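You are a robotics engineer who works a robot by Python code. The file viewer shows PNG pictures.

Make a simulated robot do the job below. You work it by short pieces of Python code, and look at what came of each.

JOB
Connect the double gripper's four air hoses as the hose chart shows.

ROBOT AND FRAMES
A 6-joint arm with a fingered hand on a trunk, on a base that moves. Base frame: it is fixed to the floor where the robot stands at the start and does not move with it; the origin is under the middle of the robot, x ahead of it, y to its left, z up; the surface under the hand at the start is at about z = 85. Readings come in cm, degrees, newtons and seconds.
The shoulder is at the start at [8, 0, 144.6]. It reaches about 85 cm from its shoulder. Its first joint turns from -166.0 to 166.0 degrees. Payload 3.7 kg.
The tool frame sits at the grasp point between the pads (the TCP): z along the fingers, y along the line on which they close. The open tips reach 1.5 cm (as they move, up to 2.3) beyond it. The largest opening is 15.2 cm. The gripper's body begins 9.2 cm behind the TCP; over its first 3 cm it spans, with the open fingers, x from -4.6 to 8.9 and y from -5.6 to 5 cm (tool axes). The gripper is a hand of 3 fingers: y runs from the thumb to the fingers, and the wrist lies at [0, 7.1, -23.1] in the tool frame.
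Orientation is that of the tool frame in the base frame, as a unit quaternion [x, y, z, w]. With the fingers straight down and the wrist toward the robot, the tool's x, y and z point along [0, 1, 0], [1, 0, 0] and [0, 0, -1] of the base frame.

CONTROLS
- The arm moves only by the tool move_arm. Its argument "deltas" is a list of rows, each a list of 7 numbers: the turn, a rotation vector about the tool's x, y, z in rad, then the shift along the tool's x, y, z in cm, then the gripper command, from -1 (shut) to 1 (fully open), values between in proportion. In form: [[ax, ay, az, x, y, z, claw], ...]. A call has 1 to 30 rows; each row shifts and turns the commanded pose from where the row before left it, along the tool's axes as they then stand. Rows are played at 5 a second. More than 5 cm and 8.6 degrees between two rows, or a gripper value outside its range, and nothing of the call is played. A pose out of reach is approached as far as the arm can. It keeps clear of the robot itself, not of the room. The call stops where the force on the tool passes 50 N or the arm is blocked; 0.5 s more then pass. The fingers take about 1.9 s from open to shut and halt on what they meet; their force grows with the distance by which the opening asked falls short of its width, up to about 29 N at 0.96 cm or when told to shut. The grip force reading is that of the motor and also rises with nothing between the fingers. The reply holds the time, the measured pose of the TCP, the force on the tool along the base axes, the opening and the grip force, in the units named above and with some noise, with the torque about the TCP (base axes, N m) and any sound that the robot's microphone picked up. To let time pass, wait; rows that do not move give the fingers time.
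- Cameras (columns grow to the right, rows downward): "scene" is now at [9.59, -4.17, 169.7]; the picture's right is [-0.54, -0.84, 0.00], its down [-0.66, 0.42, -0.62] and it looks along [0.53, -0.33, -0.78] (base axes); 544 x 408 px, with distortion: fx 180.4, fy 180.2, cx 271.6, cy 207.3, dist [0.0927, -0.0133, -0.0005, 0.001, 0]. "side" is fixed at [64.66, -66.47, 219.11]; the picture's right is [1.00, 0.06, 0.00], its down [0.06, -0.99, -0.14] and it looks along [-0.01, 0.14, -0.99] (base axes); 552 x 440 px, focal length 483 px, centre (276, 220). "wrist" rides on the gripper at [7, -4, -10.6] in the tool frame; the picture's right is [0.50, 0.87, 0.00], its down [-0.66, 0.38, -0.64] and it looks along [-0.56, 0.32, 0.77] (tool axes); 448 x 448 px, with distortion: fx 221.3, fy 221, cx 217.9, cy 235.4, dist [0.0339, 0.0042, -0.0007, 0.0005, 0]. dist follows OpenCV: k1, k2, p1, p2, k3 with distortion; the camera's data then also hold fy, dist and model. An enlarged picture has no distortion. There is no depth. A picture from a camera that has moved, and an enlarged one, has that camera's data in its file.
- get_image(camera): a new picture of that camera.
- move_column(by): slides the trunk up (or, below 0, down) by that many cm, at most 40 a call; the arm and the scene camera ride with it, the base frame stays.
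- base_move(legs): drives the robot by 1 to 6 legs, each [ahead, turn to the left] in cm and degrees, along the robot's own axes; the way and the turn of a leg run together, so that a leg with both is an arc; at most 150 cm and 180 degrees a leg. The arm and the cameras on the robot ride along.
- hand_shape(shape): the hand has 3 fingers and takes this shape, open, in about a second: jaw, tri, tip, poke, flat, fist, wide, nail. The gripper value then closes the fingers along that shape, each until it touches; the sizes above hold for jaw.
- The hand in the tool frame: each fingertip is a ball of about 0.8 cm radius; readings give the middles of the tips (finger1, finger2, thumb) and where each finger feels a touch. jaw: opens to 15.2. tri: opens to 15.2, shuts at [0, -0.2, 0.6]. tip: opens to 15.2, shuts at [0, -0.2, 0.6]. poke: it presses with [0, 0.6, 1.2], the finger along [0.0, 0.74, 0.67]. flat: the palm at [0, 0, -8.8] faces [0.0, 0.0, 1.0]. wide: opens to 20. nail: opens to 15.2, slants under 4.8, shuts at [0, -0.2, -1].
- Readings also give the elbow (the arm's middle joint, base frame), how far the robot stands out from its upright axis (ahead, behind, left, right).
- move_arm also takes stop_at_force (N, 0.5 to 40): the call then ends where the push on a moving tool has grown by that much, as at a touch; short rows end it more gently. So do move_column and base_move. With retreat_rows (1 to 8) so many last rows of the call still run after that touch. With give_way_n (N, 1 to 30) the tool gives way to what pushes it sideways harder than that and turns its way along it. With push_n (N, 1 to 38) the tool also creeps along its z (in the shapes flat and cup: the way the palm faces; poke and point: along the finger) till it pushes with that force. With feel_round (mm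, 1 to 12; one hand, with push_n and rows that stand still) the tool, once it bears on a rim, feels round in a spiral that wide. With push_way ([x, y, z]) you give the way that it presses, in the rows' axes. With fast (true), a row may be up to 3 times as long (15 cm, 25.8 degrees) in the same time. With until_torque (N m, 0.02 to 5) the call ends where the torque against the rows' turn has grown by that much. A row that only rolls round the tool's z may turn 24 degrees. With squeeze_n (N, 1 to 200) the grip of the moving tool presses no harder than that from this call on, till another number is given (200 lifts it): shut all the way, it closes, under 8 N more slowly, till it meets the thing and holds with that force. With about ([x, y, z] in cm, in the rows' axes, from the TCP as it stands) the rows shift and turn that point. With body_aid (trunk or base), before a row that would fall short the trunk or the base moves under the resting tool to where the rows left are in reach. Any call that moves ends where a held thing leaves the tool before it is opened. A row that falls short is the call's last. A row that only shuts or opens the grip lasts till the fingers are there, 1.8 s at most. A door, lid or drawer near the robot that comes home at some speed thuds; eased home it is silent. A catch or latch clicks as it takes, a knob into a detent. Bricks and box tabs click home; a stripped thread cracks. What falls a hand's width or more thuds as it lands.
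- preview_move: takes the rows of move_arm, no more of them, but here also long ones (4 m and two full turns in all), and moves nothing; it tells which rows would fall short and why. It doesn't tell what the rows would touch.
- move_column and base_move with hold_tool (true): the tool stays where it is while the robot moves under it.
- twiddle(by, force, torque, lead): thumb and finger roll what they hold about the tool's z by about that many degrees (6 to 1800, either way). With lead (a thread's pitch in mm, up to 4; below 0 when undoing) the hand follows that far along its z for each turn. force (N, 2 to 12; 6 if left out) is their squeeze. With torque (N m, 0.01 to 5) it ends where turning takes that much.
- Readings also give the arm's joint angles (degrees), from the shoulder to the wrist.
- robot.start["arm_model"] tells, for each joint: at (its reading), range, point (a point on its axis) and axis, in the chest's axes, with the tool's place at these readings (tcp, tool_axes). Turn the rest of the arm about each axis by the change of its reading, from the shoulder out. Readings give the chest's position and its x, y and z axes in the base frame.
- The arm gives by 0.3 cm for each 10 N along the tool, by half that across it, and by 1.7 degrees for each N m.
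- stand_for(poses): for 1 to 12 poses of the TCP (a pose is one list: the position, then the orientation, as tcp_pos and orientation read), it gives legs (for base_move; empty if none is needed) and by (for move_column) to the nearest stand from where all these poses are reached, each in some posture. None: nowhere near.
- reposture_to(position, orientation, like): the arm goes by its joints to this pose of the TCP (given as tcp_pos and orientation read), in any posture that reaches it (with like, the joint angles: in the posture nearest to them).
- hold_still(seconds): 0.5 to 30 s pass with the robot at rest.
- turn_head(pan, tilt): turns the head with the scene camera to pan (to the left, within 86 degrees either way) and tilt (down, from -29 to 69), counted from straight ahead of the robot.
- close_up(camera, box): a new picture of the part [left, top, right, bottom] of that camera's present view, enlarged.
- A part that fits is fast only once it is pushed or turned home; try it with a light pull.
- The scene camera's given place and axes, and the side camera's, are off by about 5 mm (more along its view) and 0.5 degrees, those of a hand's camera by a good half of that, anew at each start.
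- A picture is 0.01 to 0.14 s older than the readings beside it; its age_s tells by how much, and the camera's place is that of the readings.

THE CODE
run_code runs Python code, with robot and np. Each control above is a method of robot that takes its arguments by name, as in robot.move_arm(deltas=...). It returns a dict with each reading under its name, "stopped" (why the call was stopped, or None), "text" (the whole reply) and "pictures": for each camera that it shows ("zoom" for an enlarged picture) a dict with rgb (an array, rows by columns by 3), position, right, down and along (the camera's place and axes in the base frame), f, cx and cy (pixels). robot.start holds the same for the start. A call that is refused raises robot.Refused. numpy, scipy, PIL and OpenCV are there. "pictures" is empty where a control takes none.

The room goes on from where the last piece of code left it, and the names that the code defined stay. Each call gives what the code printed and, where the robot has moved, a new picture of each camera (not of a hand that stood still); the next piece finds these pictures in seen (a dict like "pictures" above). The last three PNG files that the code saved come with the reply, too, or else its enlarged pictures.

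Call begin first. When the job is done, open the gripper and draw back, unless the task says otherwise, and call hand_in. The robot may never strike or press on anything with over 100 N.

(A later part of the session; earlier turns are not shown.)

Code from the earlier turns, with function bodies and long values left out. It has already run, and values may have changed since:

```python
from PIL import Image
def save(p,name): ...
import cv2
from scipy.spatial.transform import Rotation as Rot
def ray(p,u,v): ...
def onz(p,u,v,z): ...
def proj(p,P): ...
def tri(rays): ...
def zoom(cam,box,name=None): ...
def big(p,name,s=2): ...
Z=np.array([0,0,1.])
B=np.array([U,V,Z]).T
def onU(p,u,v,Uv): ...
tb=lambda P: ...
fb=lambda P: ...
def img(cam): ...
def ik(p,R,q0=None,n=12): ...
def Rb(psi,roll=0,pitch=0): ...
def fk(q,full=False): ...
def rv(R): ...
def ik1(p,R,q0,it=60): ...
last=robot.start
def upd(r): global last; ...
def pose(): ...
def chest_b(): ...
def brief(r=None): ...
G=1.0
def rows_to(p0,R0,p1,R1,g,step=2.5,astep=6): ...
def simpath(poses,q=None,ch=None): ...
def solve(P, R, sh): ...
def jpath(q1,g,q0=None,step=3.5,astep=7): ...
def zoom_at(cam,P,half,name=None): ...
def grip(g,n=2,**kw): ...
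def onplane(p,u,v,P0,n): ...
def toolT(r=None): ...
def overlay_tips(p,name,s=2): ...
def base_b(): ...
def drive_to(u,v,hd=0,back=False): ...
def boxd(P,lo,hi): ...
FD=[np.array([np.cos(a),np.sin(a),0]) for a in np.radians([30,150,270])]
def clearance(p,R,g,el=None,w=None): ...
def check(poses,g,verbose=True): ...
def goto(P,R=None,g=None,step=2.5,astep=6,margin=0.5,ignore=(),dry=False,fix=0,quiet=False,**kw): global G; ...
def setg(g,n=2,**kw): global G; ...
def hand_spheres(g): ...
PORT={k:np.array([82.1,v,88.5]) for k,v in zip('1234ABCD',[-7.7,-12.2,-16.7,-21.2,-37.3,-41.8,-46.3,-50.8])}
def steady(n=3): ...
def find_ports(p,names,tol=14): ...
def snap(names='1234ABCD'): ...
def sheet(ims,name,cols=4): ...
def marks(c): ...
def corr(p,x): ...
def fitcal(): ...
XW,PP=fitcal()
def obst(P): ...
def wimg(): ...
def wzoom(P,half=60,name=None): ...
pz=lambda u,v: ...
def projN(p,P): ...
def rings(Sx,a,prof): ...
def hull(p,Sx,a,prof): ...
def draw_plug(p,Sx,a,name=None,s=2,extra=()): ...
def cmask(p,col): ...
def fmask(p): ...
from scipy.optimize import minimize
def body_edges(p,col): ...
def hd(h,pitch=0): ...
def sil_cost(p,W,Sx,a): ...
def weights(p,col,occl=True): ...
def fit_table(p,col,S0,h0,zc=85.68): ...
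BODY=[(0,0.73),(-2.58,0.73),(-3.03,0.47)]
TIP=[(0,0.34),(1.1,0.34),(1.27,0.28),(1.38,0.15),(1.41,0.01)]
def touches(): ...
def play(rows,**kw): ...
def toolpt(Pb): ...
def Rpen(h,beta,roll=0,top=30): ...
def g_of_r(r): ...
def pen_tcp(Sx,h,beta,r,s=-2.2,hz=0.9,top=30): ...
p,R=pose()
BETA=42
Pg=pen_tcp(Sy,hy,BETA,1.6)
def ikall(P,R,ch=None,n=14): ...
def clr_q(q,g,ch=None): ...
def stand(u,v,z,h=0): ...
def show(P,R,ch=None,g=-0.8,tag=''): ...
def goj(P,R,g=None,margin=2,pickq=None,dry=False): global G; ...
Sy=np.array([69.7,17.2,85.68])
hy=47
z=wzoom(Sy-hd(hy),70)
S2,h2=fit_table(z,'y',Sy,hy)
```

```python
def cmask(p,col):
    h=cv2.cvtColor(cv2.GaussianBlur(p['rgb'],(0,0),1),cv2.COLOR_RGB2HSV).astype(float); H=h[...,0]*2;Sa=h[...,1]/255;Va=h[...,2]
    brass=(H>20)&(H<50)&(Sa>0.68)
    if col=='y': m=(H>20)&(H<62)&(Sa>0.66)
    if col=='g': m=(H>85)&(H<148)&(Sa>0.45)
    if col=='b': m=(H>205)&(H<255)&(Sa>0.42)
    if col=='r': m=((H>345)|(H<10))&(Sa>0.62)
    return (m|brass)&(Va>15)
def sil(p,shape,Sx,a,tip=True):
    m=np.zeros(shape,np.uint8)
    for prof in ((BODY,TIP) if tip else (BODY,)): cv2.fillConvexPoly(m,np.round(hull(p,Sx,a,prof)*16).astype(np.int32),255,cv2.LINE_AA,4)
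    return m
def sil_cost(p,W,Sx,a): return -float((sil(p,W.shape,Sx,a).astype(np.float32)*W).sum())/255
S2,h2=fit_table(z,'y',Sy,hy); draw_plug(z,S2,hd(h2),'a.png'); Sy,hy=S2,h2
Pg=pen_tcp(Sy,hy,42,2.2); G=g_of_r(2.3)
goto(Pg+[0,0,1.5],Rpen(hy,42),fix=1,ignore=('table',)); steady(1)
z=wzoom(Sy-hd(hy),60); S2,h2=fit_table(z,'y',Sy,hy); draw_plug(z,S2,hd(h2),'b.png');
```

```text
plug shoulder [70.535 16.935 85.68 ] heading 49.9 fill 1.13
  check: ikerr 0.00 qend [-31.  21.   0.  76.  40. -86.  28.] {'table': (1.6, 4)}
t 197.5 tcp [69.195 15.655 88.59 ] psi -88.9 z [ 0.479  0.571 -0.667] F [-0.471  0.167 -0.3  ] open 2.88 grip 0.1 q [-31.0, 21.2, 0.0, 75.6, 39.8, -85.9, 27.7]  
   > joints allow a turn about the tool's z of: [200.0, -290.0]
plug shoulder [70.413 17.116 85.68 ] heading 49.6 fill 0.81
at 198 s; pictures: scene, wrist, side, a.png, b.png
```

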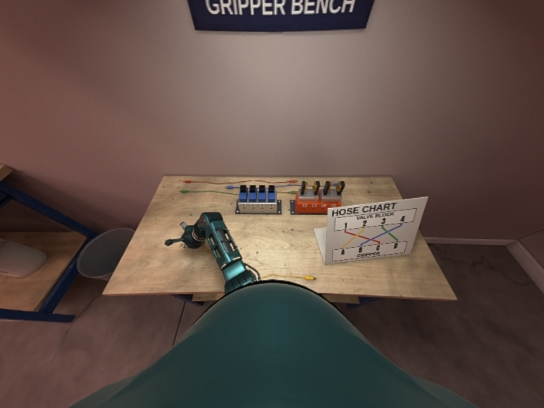

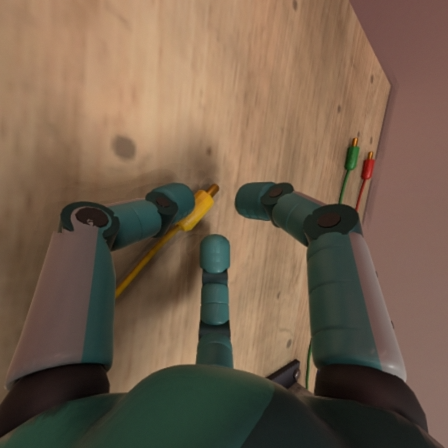

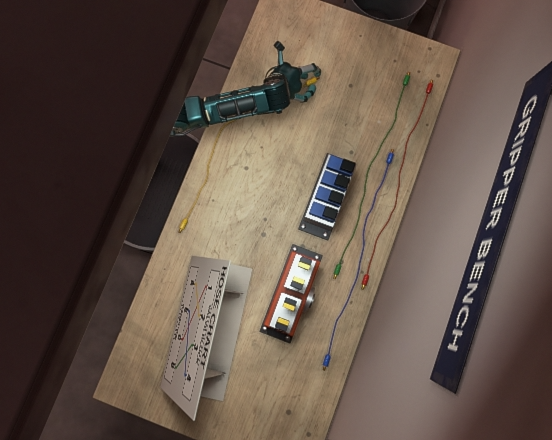

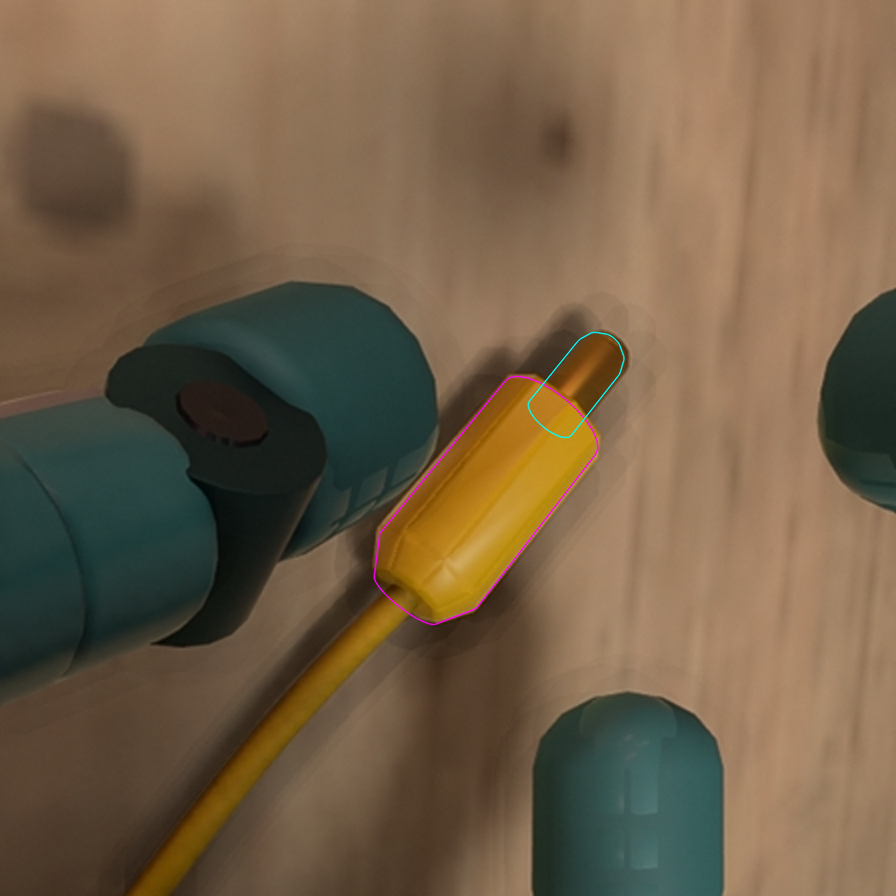

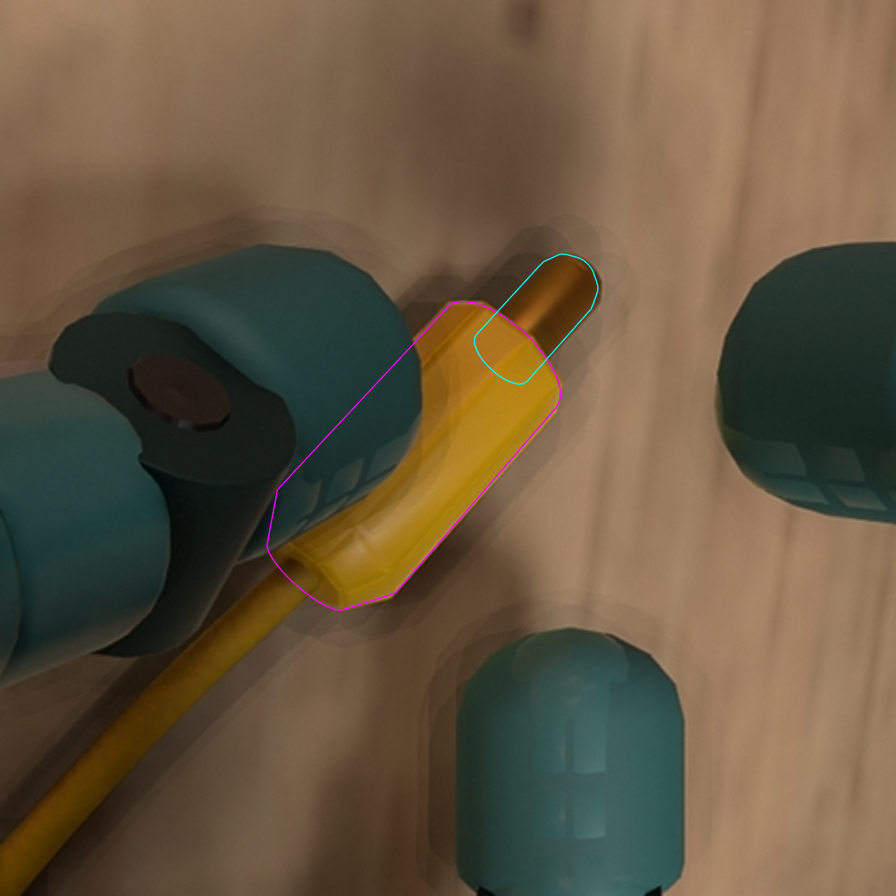

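```python
def tips_b():
    p,R=pose(); return p+np.array(last['fingertips'])@R.T
def rel(Sx,a):
    T=tips_b(); l=np.cross(Z,a); l/=np.linalg.norm(l); u=np.cross(a,l)
    return np.array([(T-Sx)@a,(T-Sx)@l,(T-Sx)@u]).T
Sy,hy=S2,h2
Pg=pen_tcp(Sy,hy,42,1.9,s=-2.2,hz=0.6)
p,R=pose(); goto([Pg[0],Pg[1],p[2]-0.5],Rpen(hy,42),ignore=('table',),quiet=True)
goto(Pg,Rpen(hy,42),step=0.12,ignore=('table',),stop_at_force=3); steady(1); print(touches(),last['mean force'])
z=wzoom(Sy-hd(hy),60); S2,h2=fit_table(z,'y',Sy,hy); draw_plug(z,S2,hd(h2),'b.png'); print(rel(S2,hd(h2)),tips_b()[:,2])
```

```text
check: ikerr 0.00 qend [-31.  21.   0.  71.  40. -82.  26.] {'table': (-0.3, 8)}
t 201.2 tcp [69.089 15.423 87.19 ] psi -90.1 z [ 0.482  0.564 -0.67 ] F [ 0.65 -0.74  1.  ] open 2.89 grip 0.1 q [-31.1, 20.9, 0.0, 73.3, 40.1, -83.5, 27.2] STOP stopped in row 11: the force on the tool changed by as much as was asked; the commanded pose now lies on the row's line, as far along as the tool got
   > touch: [-, -, [-0.51, -2.41, 1.58]]
   > joints allow a turn about the tool's z of: [120.0, -210.0]
   > stopped in row 11: the force on the tool changed by as much as was asked; the commanded pose now lies on the row's line, as far along as the tool got
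['fingertips: [[2.05, 1.15, 0.66], [-1.93, 1.1, 0.56], [-0.03, -2.25, 0.64]]', 'touch: [-, -, [-0.44, -2.52, 1.46]]'] [0.58, -0.56, 1.53]
plug shoulder [70.364 17.059 85.68 ] heading 49.4 fill 1.08
[[ 0.012 -0.065  2.792]
 [-2.394 -1.996  0.274]
 [-2.346  1.855  0.215]] [88.472 85.954 85.895]
at 202 s; pictures: scene, wrist, side, b.png
```

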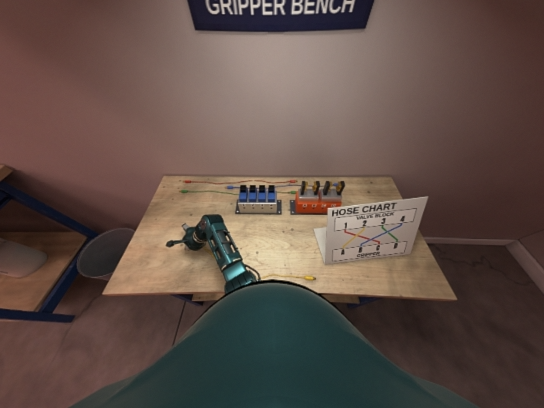

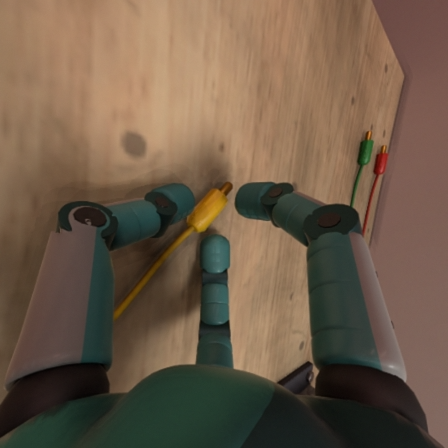

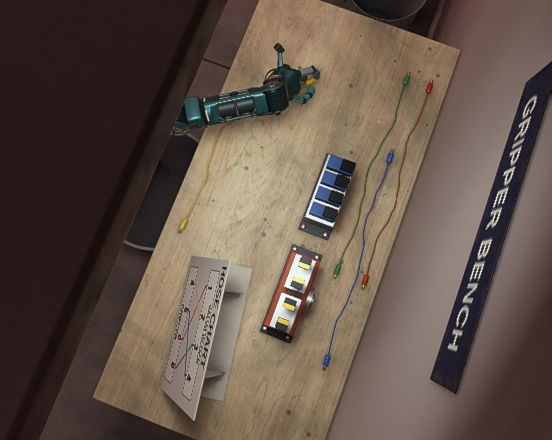

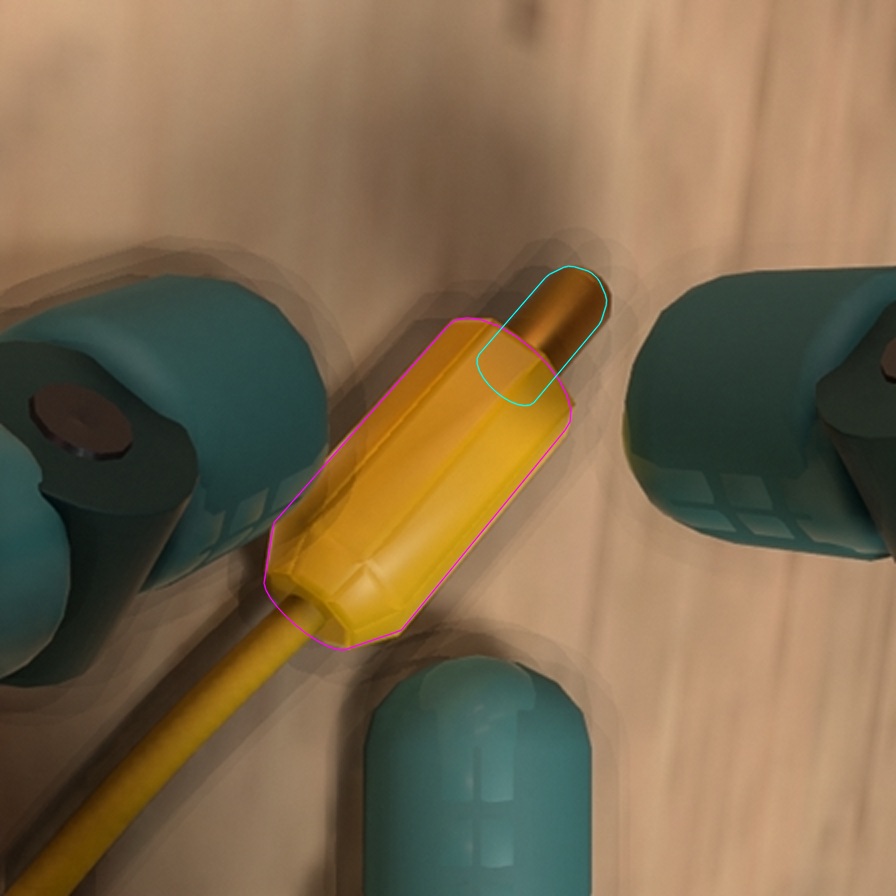

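```python
def mv(d,g=None,n=1,hold=0,**kw):
    global G
    G=G if g is None else g
    p,R=pose(); row=[0,0,0]+[float(x) for x in R.T@np.array(d,float)/n]+[float(G)]
    return play([row]*n+[[0,0,0,0,0,0,float(G)]]*hold,**kw)
ims=[]
def st():
    print('open',last['opening'],'grip',last['grip_force'],'F',tb(last.get('mean force',last['force'])),touches()[1:]); print(rel(S2,hd(h2)).round(2).tolist())
    ims.append(wzoom(pose()[0],60)['rgb'])
mv([0,0,-0.15],g_of_r(1.9),hold=2,squeeze_n=15); st()
mv([0,0,-0.1],-1,hold=4); st()
upd(robot.hold_still(seconds=1.5)); st()
sheet(ims,'a.png',3)
```

```text
open 2.18 grip 3.8 F [0.218 0.005 0.27 ] ['touch: [-, [-1.01, 0.01, 0.59], [-0.25, -1.05, 0.71]]']
[[-1.33, -0.06, 2.05], [-2.27, -1.24, 0.58], [-2.32, 1.41, 0.42]]
open 1.75 grip 15.1 F [-0.486 -0.895  2.44 ] ['touch: [[-0.15, -0.12, 0.69], [-1.03, 0.08, 0.8], [-0.21, -0.89, 0.59]]']
[[-2.05, -0.11, 1.64], [-2.39, -1.1, 0.67], [-2.27, 1.09, 0.55]]
open 1.75 grip 15.0 F [-0.51  -1.154  2.89 ] ['touch: [[-0.13, -0.1, 0.69], [-1.01, 0.1, 0.77], [-0.2, -0.99, 0.57]]']
[[-2.05, -0.11, 1.64], [-2.39, -1.1, 0.67], [-2.27, 1.09, 0.55]]
at 206 s; pictures: scene, wrist, side, a.png
```

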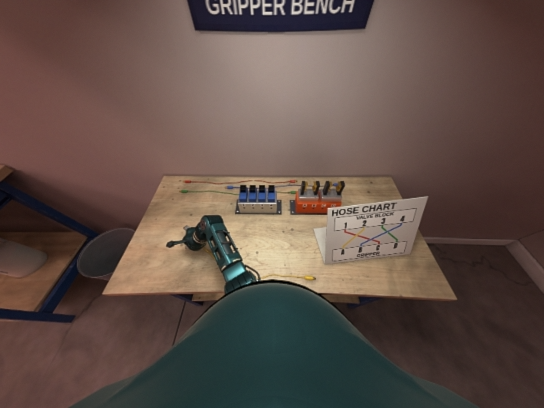

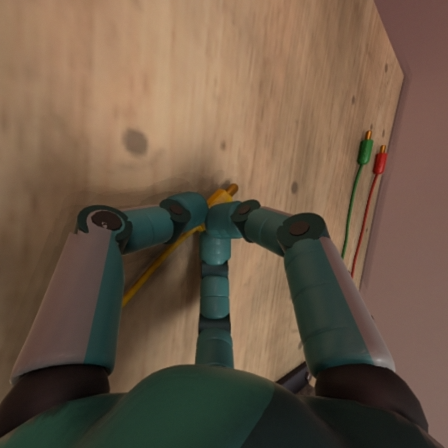

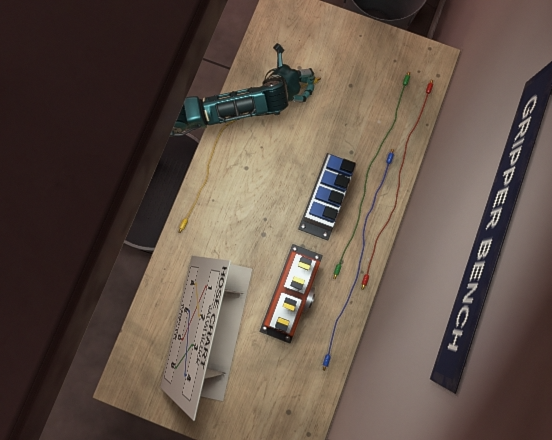

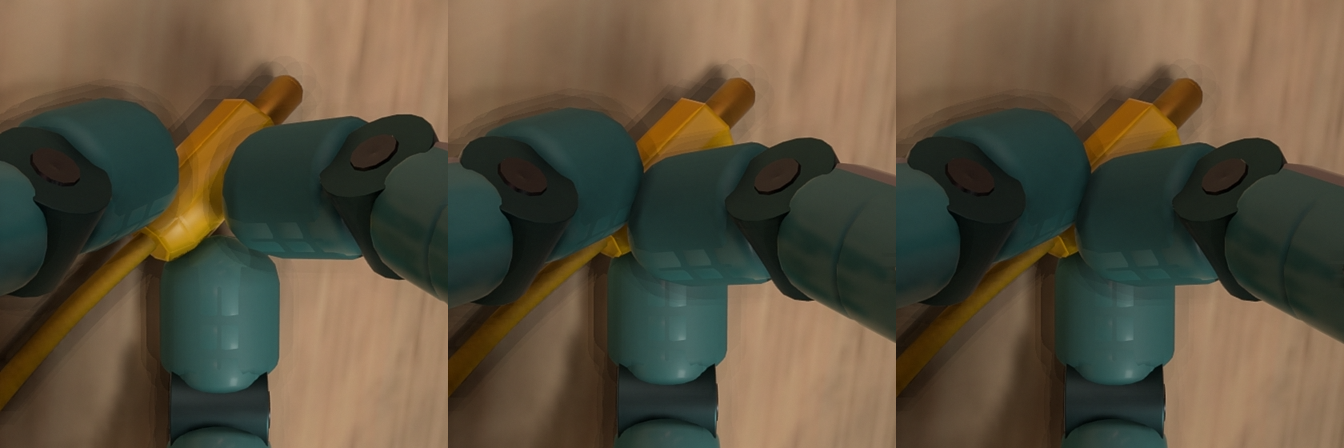

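```python
ims=[]
mv([0,0,1],n=3,hold=2); st()
mv([0,0,3],n=4,hold=2); st()
upd(robot.hold_still(seconds=4)); st()
sheet(ims,'a.png',3)
zoom_at('side',pose()[0],20,'b.png');
```

```text
open 1.7 grip 15.3 F [ 0.031  0.104 -0.05 ] ['touch: [[-0.2, -0.06, 0.49], [-0.79, 0.02, 0.9], [-0.13, -0.87, 0.55]]']
[[-2.17, -0.07, 2.37], [-2.31, -1.11, 1.48], [-2.32, 1.09, 1.49]]
open 1.7 grip 14.3 F [-0.35 -0.12  0.07] ['touch: [[-0.23, 0.03, 0.47], [-0.88, 0.09, 0.95], [-0.19, -0.82, 0.58]]']
[[-2.18, -0.09, 5.37], [-2.33, -1.14, 4.48], [-2.34, 1.07, 4.49]]
open 1.42 grip 6.7 F [-0.061  0.128 -0.28 ] ['touch: [-, [-0.91, 0.1, 1.15], [-0.15, -1.0, 0.81]]']
[[-1.59, -0.07, 5.54], [-2.18, -1.14, 4.55], [-2.31, 1.13, 4.31]]
at 212 s; pictures: scene, wrist, side, a.png, b.png
```

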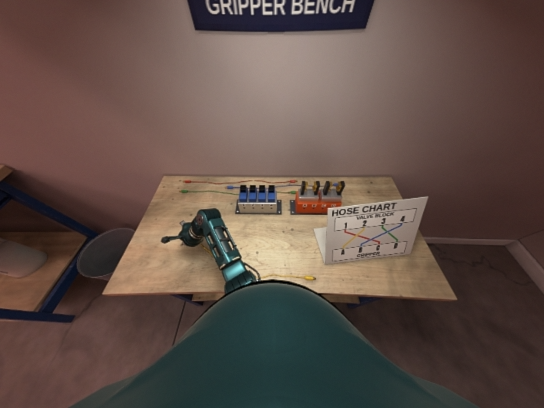

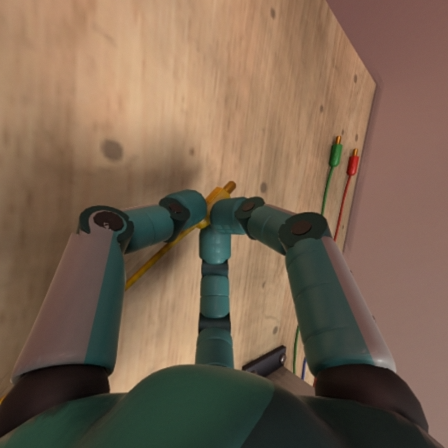

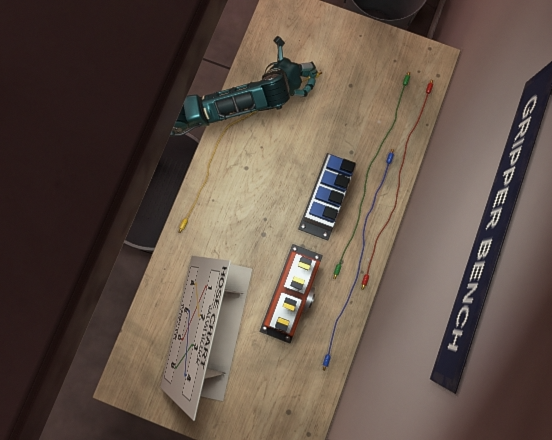

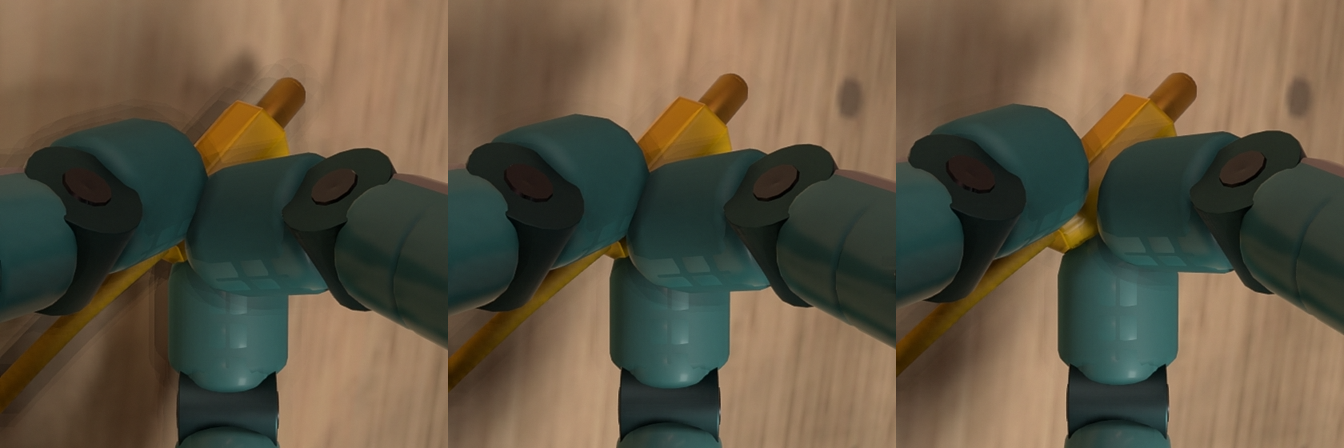

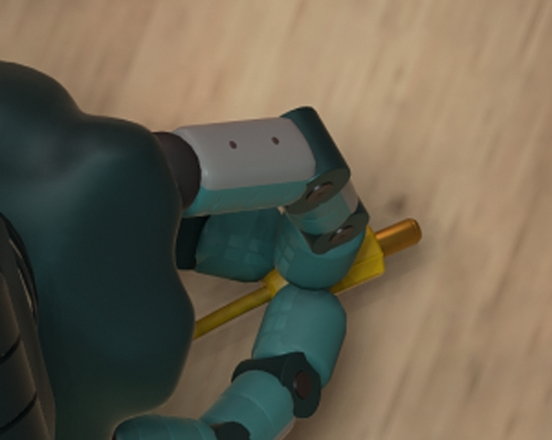

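```python
ims=[]
upd(robot.hold_still(seconds=5)); st()
upd(robot.hold_still(seconds=8)); st()
mv([0,0,0],hold=5,squeeze_n=25); st()
upd(robot.hold_still(seconds=3)); st()
sheet(ims,'a.png',4)
```

```text
open 1.17 grip 7.1 F [ 0.077 -0.081 -0.3  ] ['touch: [-, [-1.01, 0.1, 1.03], [-0.21, -0.89, 0.92]]']
[[-1.7, -0.06, 5.44], [-2.18, -1.14, 4.55], [-2.23, 1.09, 4.38]]
open 1.19 grip 7.1 F [ 0.046 -0.08  -0.15 ] ['touch: [-, [-0.89, 0.13, 1.15], [-0.2, -0.91, 0.86]]']
[[-1.7, -0.06, 5.44], [-2.18, -1.14, 4.55], [-2.23, 1.09, 4.38]]
open 1.12 grip 17.5 F [ 0.173 -0.051 -0.23 ] ['touch: [-, [-0.98, 0.07, 1.1], [-0.22, -0.65, 0.74]]']
[[-2.04, -0.04, 5.38], [-2.18, -1.14, 4.55], [-2.31, 0.88, 4.6]]
open 1.04 grip 16.8 F [-0.02  -0.038 -0.28 ] ['touch: [-, [-0.9, 0.13, 1.12], [-0.16, -0.66, 0.74]]']
[[-2.04, -0.04, 5.38], [-2.18, -1.14, 4.55], [-2.14, 0.93, 4.38]]
at 230 s; pictures: scene, wrist, side, a.png
```

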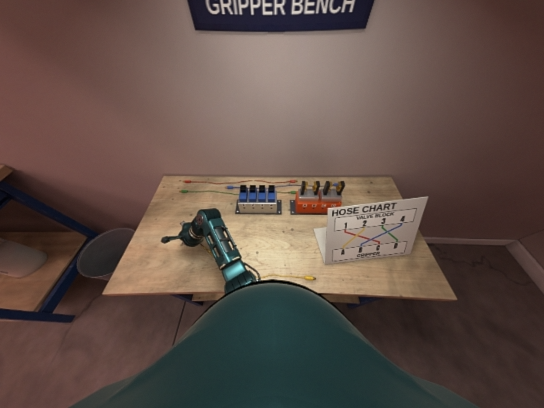

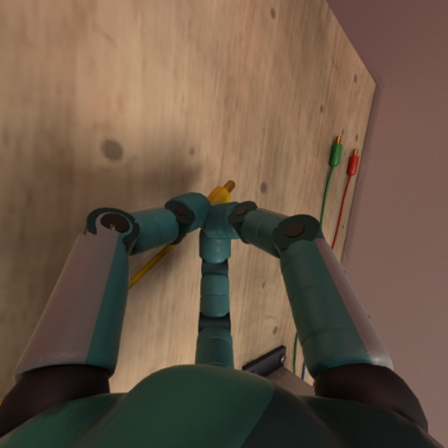

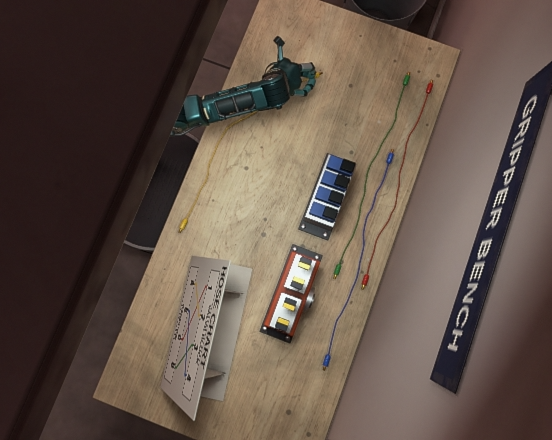

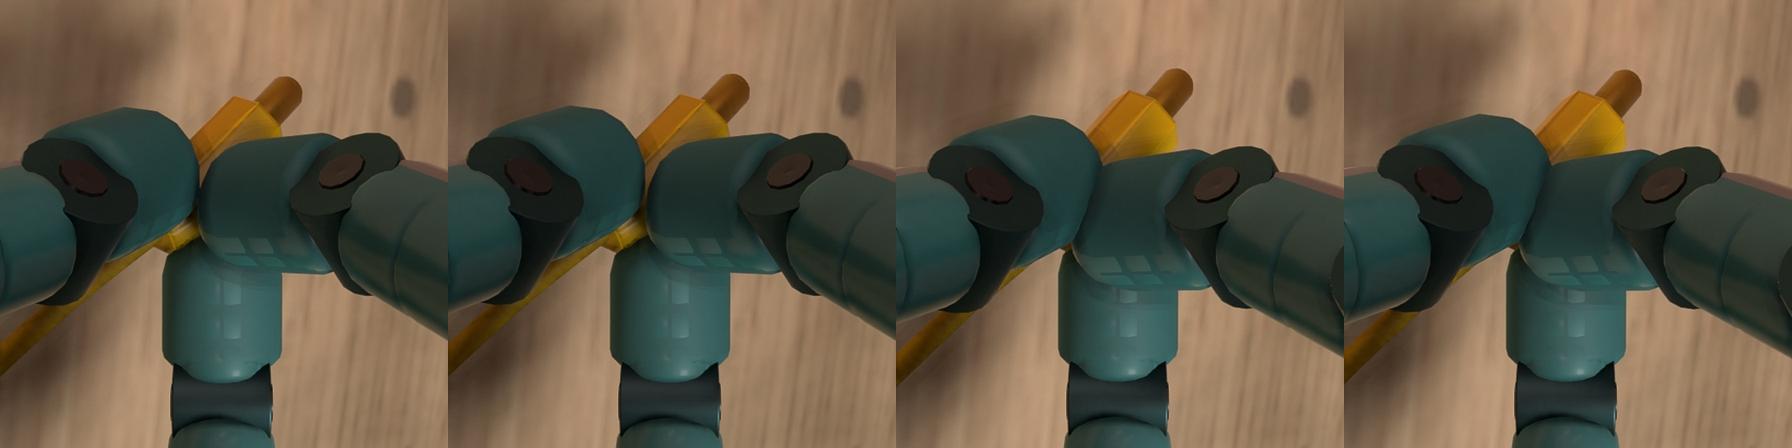

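```python
import re,ast
def touch_pts():
    l=[l for l in last['text'].split('\n') if l.startswith('touch')]
    if not l: return [None]*3
    return ast.literal_eval(re.sub(r'-(?=[,\]])','None',l[0][6:].strip()))
def shifted(p,du,dv):
    q=dict(p); q['cx']=p['cx']+du; q['cy']=p['cy']+dv; return q
def occl_mask(p):
    h=cv2.cvtColor(cv2.GaussianBlur(p['rgb'],(0,0),1.5),cv2.COLOR_RGB2HSV).astype(float); H=h[...,0]*2
    return (H>140)&(H<204)
def weights(p,col,occl=True):
    m=body_edges(p,col); W=np.where(m>0,1.,-1.).astype(np.float32)
    if occl: W[(cv2.dilate(occl_mask(p).astype(np.uint8),np.ones((9,9),np.uint8))>0)&(m==0)]=0
    return W
def fit_hand(col,S0,a0,use_side=True,name='a.png',dz=0.25):
    p,R=pose(); zw=wzoom(S0-0.3*a0,45); Ww=weights(zw,col)
    tp=touch_pts(); T=tips_b(); mid=(T[1]+T[2])/2; lat=T[2]-T[1]; lat/=np.linalg.norm(lat)
    kw=(zw['f']/np.linalg.norm(fb(S0)-zw['position']))**2
    l0=np.cross(Z,a0); l0/=np.linalg.norm(l0); u0=np.cross(a0,l0)
    if use_side:
        zs_=zoom_at('side',S0,14); Ws=weights(zs_,col); ks=zs_['f']/np.linalg.norm(fb(S0)-zs_['position'])
        m=sil(zs_,Ws.shape,S0,a0).astype(np.float32)/255; cc=cv2.filter2D(np.pad(Ws,0),-1,np.ones((1,1)))
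        from scipy.signal import fftconvolve
        cr=fftconvolve(Ws,m[::-1,::-1],mode='full'); H_,W_=m.shape; w=int(2.0*ks); sub=cr[H_-1-w:H_+w,W_-1-w:W_+w]; iv,iu=np.unravel_index(sub.argmax(),sub.shape); sh0=np.array([iu-w,iv-w])/ks
    else: sh0=np.zeros(2)
    up=np.cross(a0,lat); up*=np.sign(up@(T[0]-mid))
    def un(x):
        a=a0+x[3]*0.3*l0+x[4]*0.3*u0; a/=np.linalg.norm(a); return S0+x[:3],a
    def f(x):
        Sx,a=un(x); c=sil_cost(zw,Ww,Sx,a)/kw
        if use_side: c+=sil_cost(shifted(zs_,x[5]*ks,x[6]*ks),Ws,Sx,a)/ks**2
        d=(mid-Sx)-((mid-Sx)@a)*a
        return c+1.0*(d@lat)**2+0.3*(d@up-dz)**2+0.02*(x[3]**2+x[4]**2)
    x=np.r_[np.zeros(5),sh0]
    for s in (0.3,0.15,0.08):
        o=minimize(f,x,method='Nelder-Mead',options=dict(initial_simplex=np.vstack([x,x+s*np.eye(7)]),xatol=0.005,fatol=0.001,maxfev=500)); x=o.x
    Sx,a=un(x); ims=[draw_plug(zw,Sx,a,s=2)]
    if use_side: ims.append(cv2.resize(draw_plug(shifted(zs_,x[5]*ks,x[6]*ks),Sx,a,s=2),(1124,896)))
    Image.fromarray(np.hstack(ims)).save(name)
    print('in hand: S',Sx,'heading %.1f pitch %.1f'%(np.degrees(np.arctan2(a[1],a[0])),np.degrees(np.arcsin(a[2]))),'tool S',R.T@(Sx-p),'a',R.T@a,'shift',x[5:]); print('tips rel',rel(Sx,a).round(2).tolist())
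    return R.T@(Sx-p),R.T@a
St,At=fit_hand('y',S2+[0,0,4.0],hd(h2))
```

```text
in hand: S [70.868 17.233 89.28 ] heading 46.4 pitch -7.5 tool S [0.397 0.389 3.023] a [0.468 0.325 0.822] shift [0.283 1.136]
tips rel [[-2.71, 0.1, 1.43], [-2.69, -1.0, 0.6], [-2.73, 1.06, 0.42]]
at 230 s; pictures: none, as the robot has not moved
```

View /workdir/runs/start0/a.png

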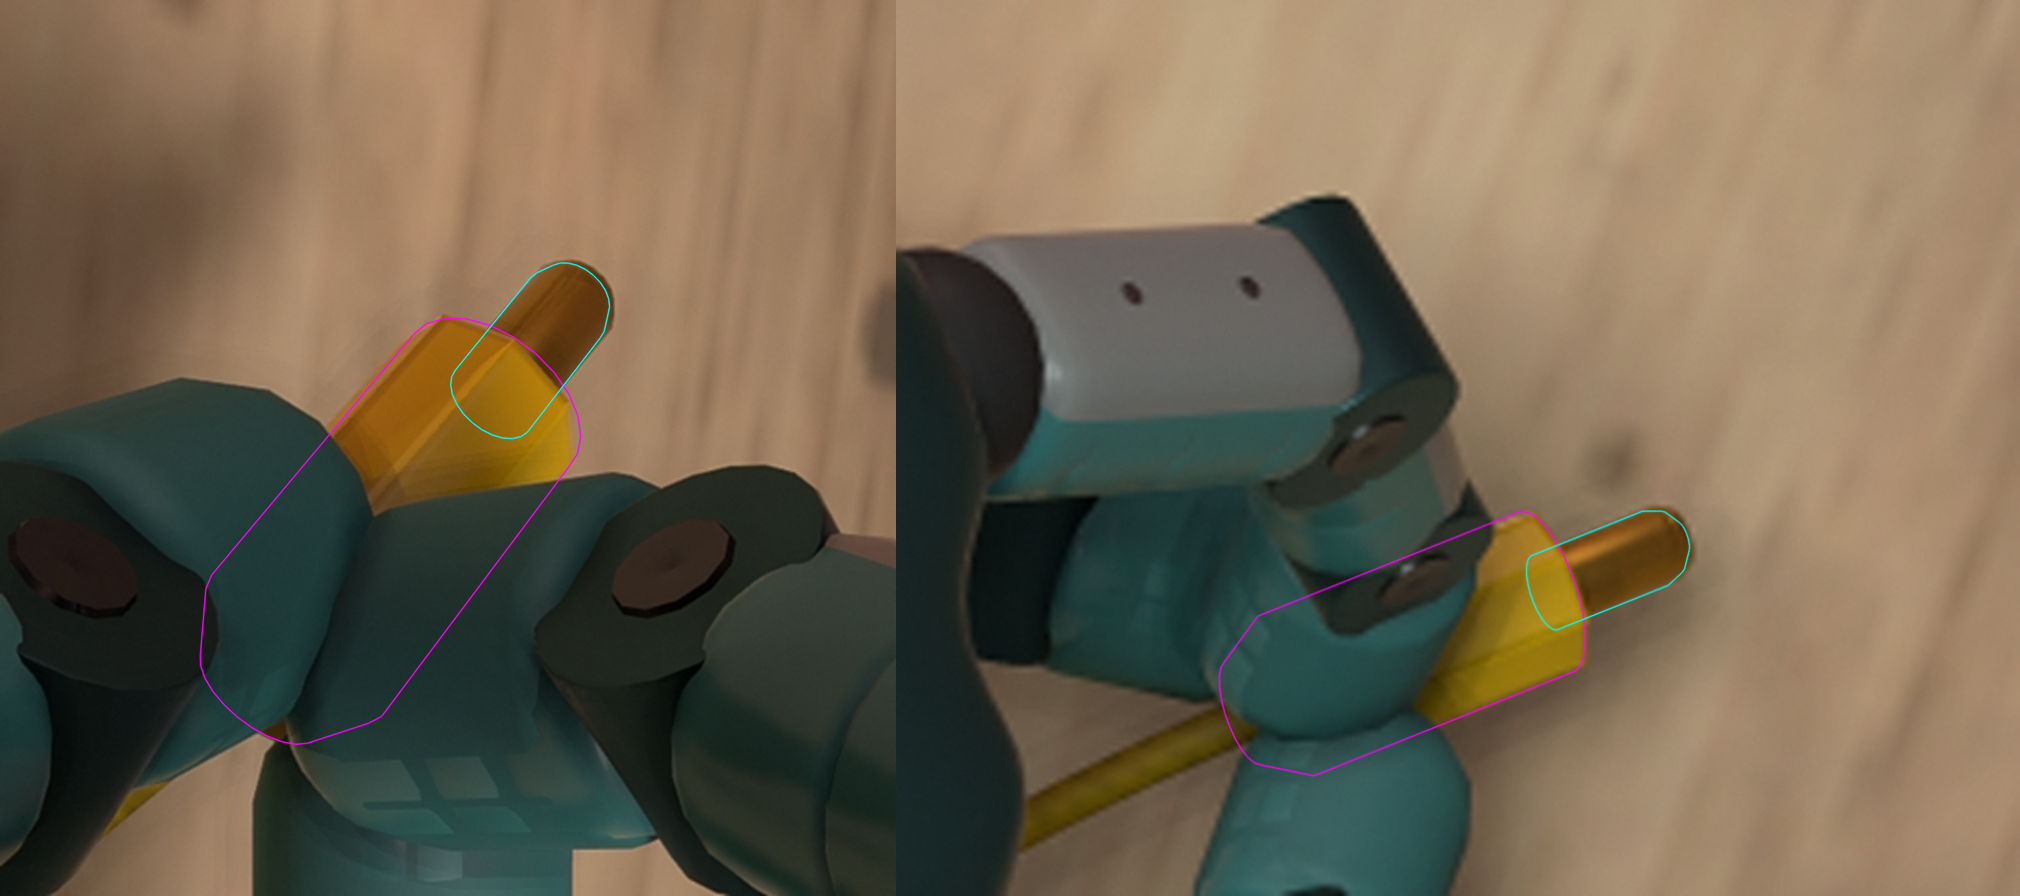

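```python
def R_align(At,roll=0,axis=None):
    # tool orientation that points the held plug along axis, finger 1 on top rolled to the left by roll
    ax=np.array([1.,0,0]) if axis is None else axis
    t=FD[0]-(FD[0]@At)*At; t/=np.linalg.norm(t)
    left=np.cross(Z,ax); left/=np.linalg.norm(left); upv=np.cross(ax,left)
    m=np.cos(np.radians(roll))*upv+np.sin(np.radians(roll))*left
    return np.array([ax,m,np.cross(ax,m)]).T@np.array([At,t,np.cross(At,t)])
for k in PP: PORT[k]=PP[k].copy()
PORT['C']=PORT['B']+[0,-4.42,0];PORT['D']=PORT['B']+[0,-8.84,0]
print(np.polyfit([PORT[k][1] for k in '1234AB'],[PORT[k][0] for k in '1234AB'],1))
p,R=pose()
goto([73,10,98],step=1.5)
Ri=R_align(At)
goto([73,-8,103],Rpen(15,38),step=1.5,astep=4); print(touches())
goto(PORT['2']+[-3.2,0,4]-Ri@St,Ri,step=1.2,astep=4); print(touches())
```

```text
[-0.009 81.432]
  check: ikerr 0.00 qend [ -22.   25.    0.   90.   42. -105.   34.] {'table': (5.4, 8)}
t 231.9 tcp [73.231 10.094 97.88 ] psi -89.8 z [ 0.486  0.561 -0.671] F [-0.042 -0.537 -1.   ] open 1.12 grip 17.8 q [-22.3, 25.3, 0.0, 89.8, 42.3, -104.9, 34.1]  
   > touch: [-, [-0.91, 0.1, 1.15], [-0.2, -0.73, 0.68]]
   > joints allow a turn about the tool's z of: [130.0, -210.0]
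  check: ikerr 0.00 qend [  -6.   10.    0.  123.   39. -105.   56.] {}
t 235.0 tcp [ 72.81  -7.99 103.02] psi -122.1 z [ 0.76   0.202 -0.618] F [ 0.114  0.978 -0.6  ] open 1.1 grip 17.9 q [-6.5, 9.8, 0.0, 124.1, 38.8, -105.4, 56.9]  
   > touch: [-, [-0.87, 0.07, 1.1], [-0.2, -0.88, 0.7]]
   > joints allow a turn about the tool's z of: [100.0, -10.0]
['fingertips: [[0.19, 0.03, -0.02], [-0.97, 0.62, 0.44], [-0.02, -1.22, 0.57]]', 'touch: [-, [-0.87, 0.07, 1.1], [-0.2, -0.88, 0.7]]']
  check: ikerr 0.00 qend [ -4.   3.   0. 111.  35. -82.  51.] {'valve': (4.8, 0)}
t 237.3 tcp [ 75.572 -11.78   95.62 ] psi -133.3 z [ 0.824  0.055 -0.565] F [ 0.418  0.34  -1.3  ] open 1.11 grip 17.6 q [-4.2, 2.7, 0.0, 111.9, 34.5, -81.5, 50.8]  
   > touch: [-, [-0.82, 0.05, 1.11], [-0.14, -0.78, 0.7]]
   > joints allow a turn about the tool's z of: [90.0, -250.0]
['fingertips: [[-0.02, 0.04, 0.02], [-0.97, 0.62, 0.44], [-0.02, -1.22, 0.57]]', 'touch: [-, [-0.82, 0.05, 1.11], [-0.14, -0.78, 0.7]]']
at 237 s; pictures: scene, wrist, side
```

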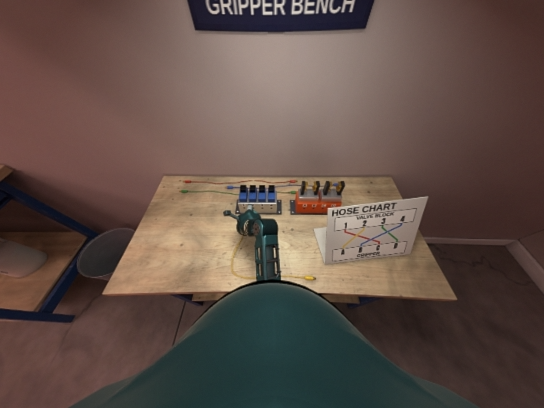

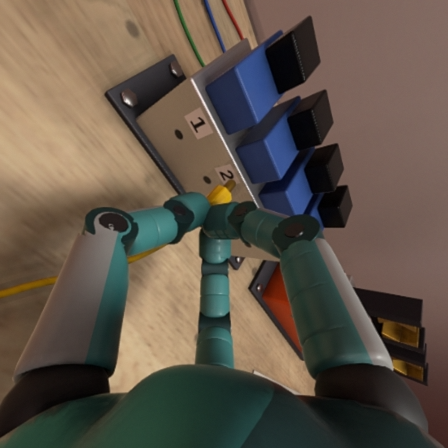

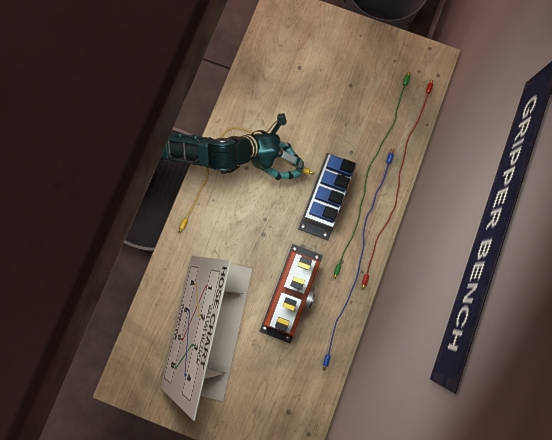

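```python
FACE=81.55
def plug_b():
    p,R=pose(); return p+R@St,R@At
def face_ring(z,P,r=0.41):
    return np.array([proj(z,fb(P+r*np.array([0,np.cos(a),np.sin(a)]))) for a in np.linspace(0,2*np.pi,24,endpoint=False)])
def find_hole(z,P0,tol=0.7):
    # template match of the dark hole in the face plane; returns bench point
    g=cv2.GaussianBlur(z['rgb'].astype(np.float32)[...,0],(0,0),1.0)
    n=61; vs=np.linspace(-1.5,1.5,n); VV,ZZ=np.meshgrid(vs,vs); X=np.stack([np.full_like(VV,P0[0]),P0[1]+VV,P0[2]+ZZ],-1)
    uv=projN(z,X@B.T).reshape(n,n,2).astype(np.float32); w=cv2.remap(g,uv[...,0],uv[...,1],cv2.INTER_LINEAR,borderMode=cv2.BORDER_REPLICATE); w=np.log(w+8)
    rr=np.hypot(VV,ZZ)[15:-15,15:-15]; k=(rr<0.36)/(rr<0.36).sum()-((rr>0.47)&(rr<0.62))/((rr>0.47)&(rr<0.62)).sum()
    s=cv2.filter2D(w,-1,k.astype(np.float32)); s[np.hypot(VV,ZZ)>tol]=1
    i,j=np.unravel_index(s.argmin(),s.shape); ww=np.maximum(s[i,j]*0.85-s[i-3:i+4,j-3:j+4],0); 
    if ww.sum()==0: return None,0
    return np.array([P0[0],P0[1]+(VV[i-3:i+4,j-3:j+4]*ww).sum()/ww.sum(),P0[2]+(ZZ[i-3:i+4,j-3:j+4]*ww).sum()/ww.sum()]),float(-s[i,j])
def look_port(k,name='b.png',half=50):
    P=PORT[k].copy(); z=wzoom(P-[0.8,0,0],half); H,sc=find_hole(z,P); Sx,a=plug_b()
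    im=draw_plug(z,Sx,a,s=2)
    if H is not None: cv2.polylines(im,[np.round((face_ring(z,H)*2+.5)*16).astype(np.int32)],True,(0,255,0),1,cv2.LINE_AA,4)
    zs_=zoom_at('side',P-[1.5,0,0],16)
    Image.fromarray(np.hstack([im,cv2.resize(zs_['rgb'],(1124,896),interpolation=cv2.INTER_CUBIC)])).save(name)
    tip=Sx+1.41*a
    print('hole',H,'score %.2f'%sc,'tip',tip,'hole-tip',None if H is None else H-tip,'axis',a); return H
goto(PORT['2']+[-2.6,0,0]-Ri@St,Ri,step=1,fix=1); steady(1)
St,At=fit_hand('y',*plug_b())
H=look_port('2')
```

```text
check: ikerr 0.00 qend [ -4.   3.   0. 103.  36. -74.  45.] {'table': (5.1, 5), 'valve': (3.8, 0)}
t 239.5 tcp [ 76.003 -11.719  91.68 ] psi -133.4 z [ 0.823  0.054 -0.566] F [ 0.488 -0.895  0.   ] open 1.16 grip 18.0 q [-4.1, 2.3, 0.0, 103.6, 35.6, -74.4, 45.6]  
   > touch: [-, [-0.79, 0.08, 1.05], [-0.26, -0.87, 0.71]]
   > joints allow a turn about the tool's z of: [90.0, -250.0]
in hand: S [ 79.008 -11.712  90.516] heading 0.3 pitch 3.0 tool S [0.588 0.51  3.126] a [0.511 0.335 0.792] shift [0.269 0.989]
tips rel [[-2.93, -0.04, 1.29], [-2.89, -1.0, 0.58], [-2.91, 1.08, 0.5]]
hole [ 81.587 -12.128  90.   ] score 1.01 tip [ 80.416 -11.703  90.59 ] hole-tip [ 1.171 -0.425 -0.59 ] axis [0.999 0.006 0.053]
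at 240 s; pictures: scene, wrist, side
```

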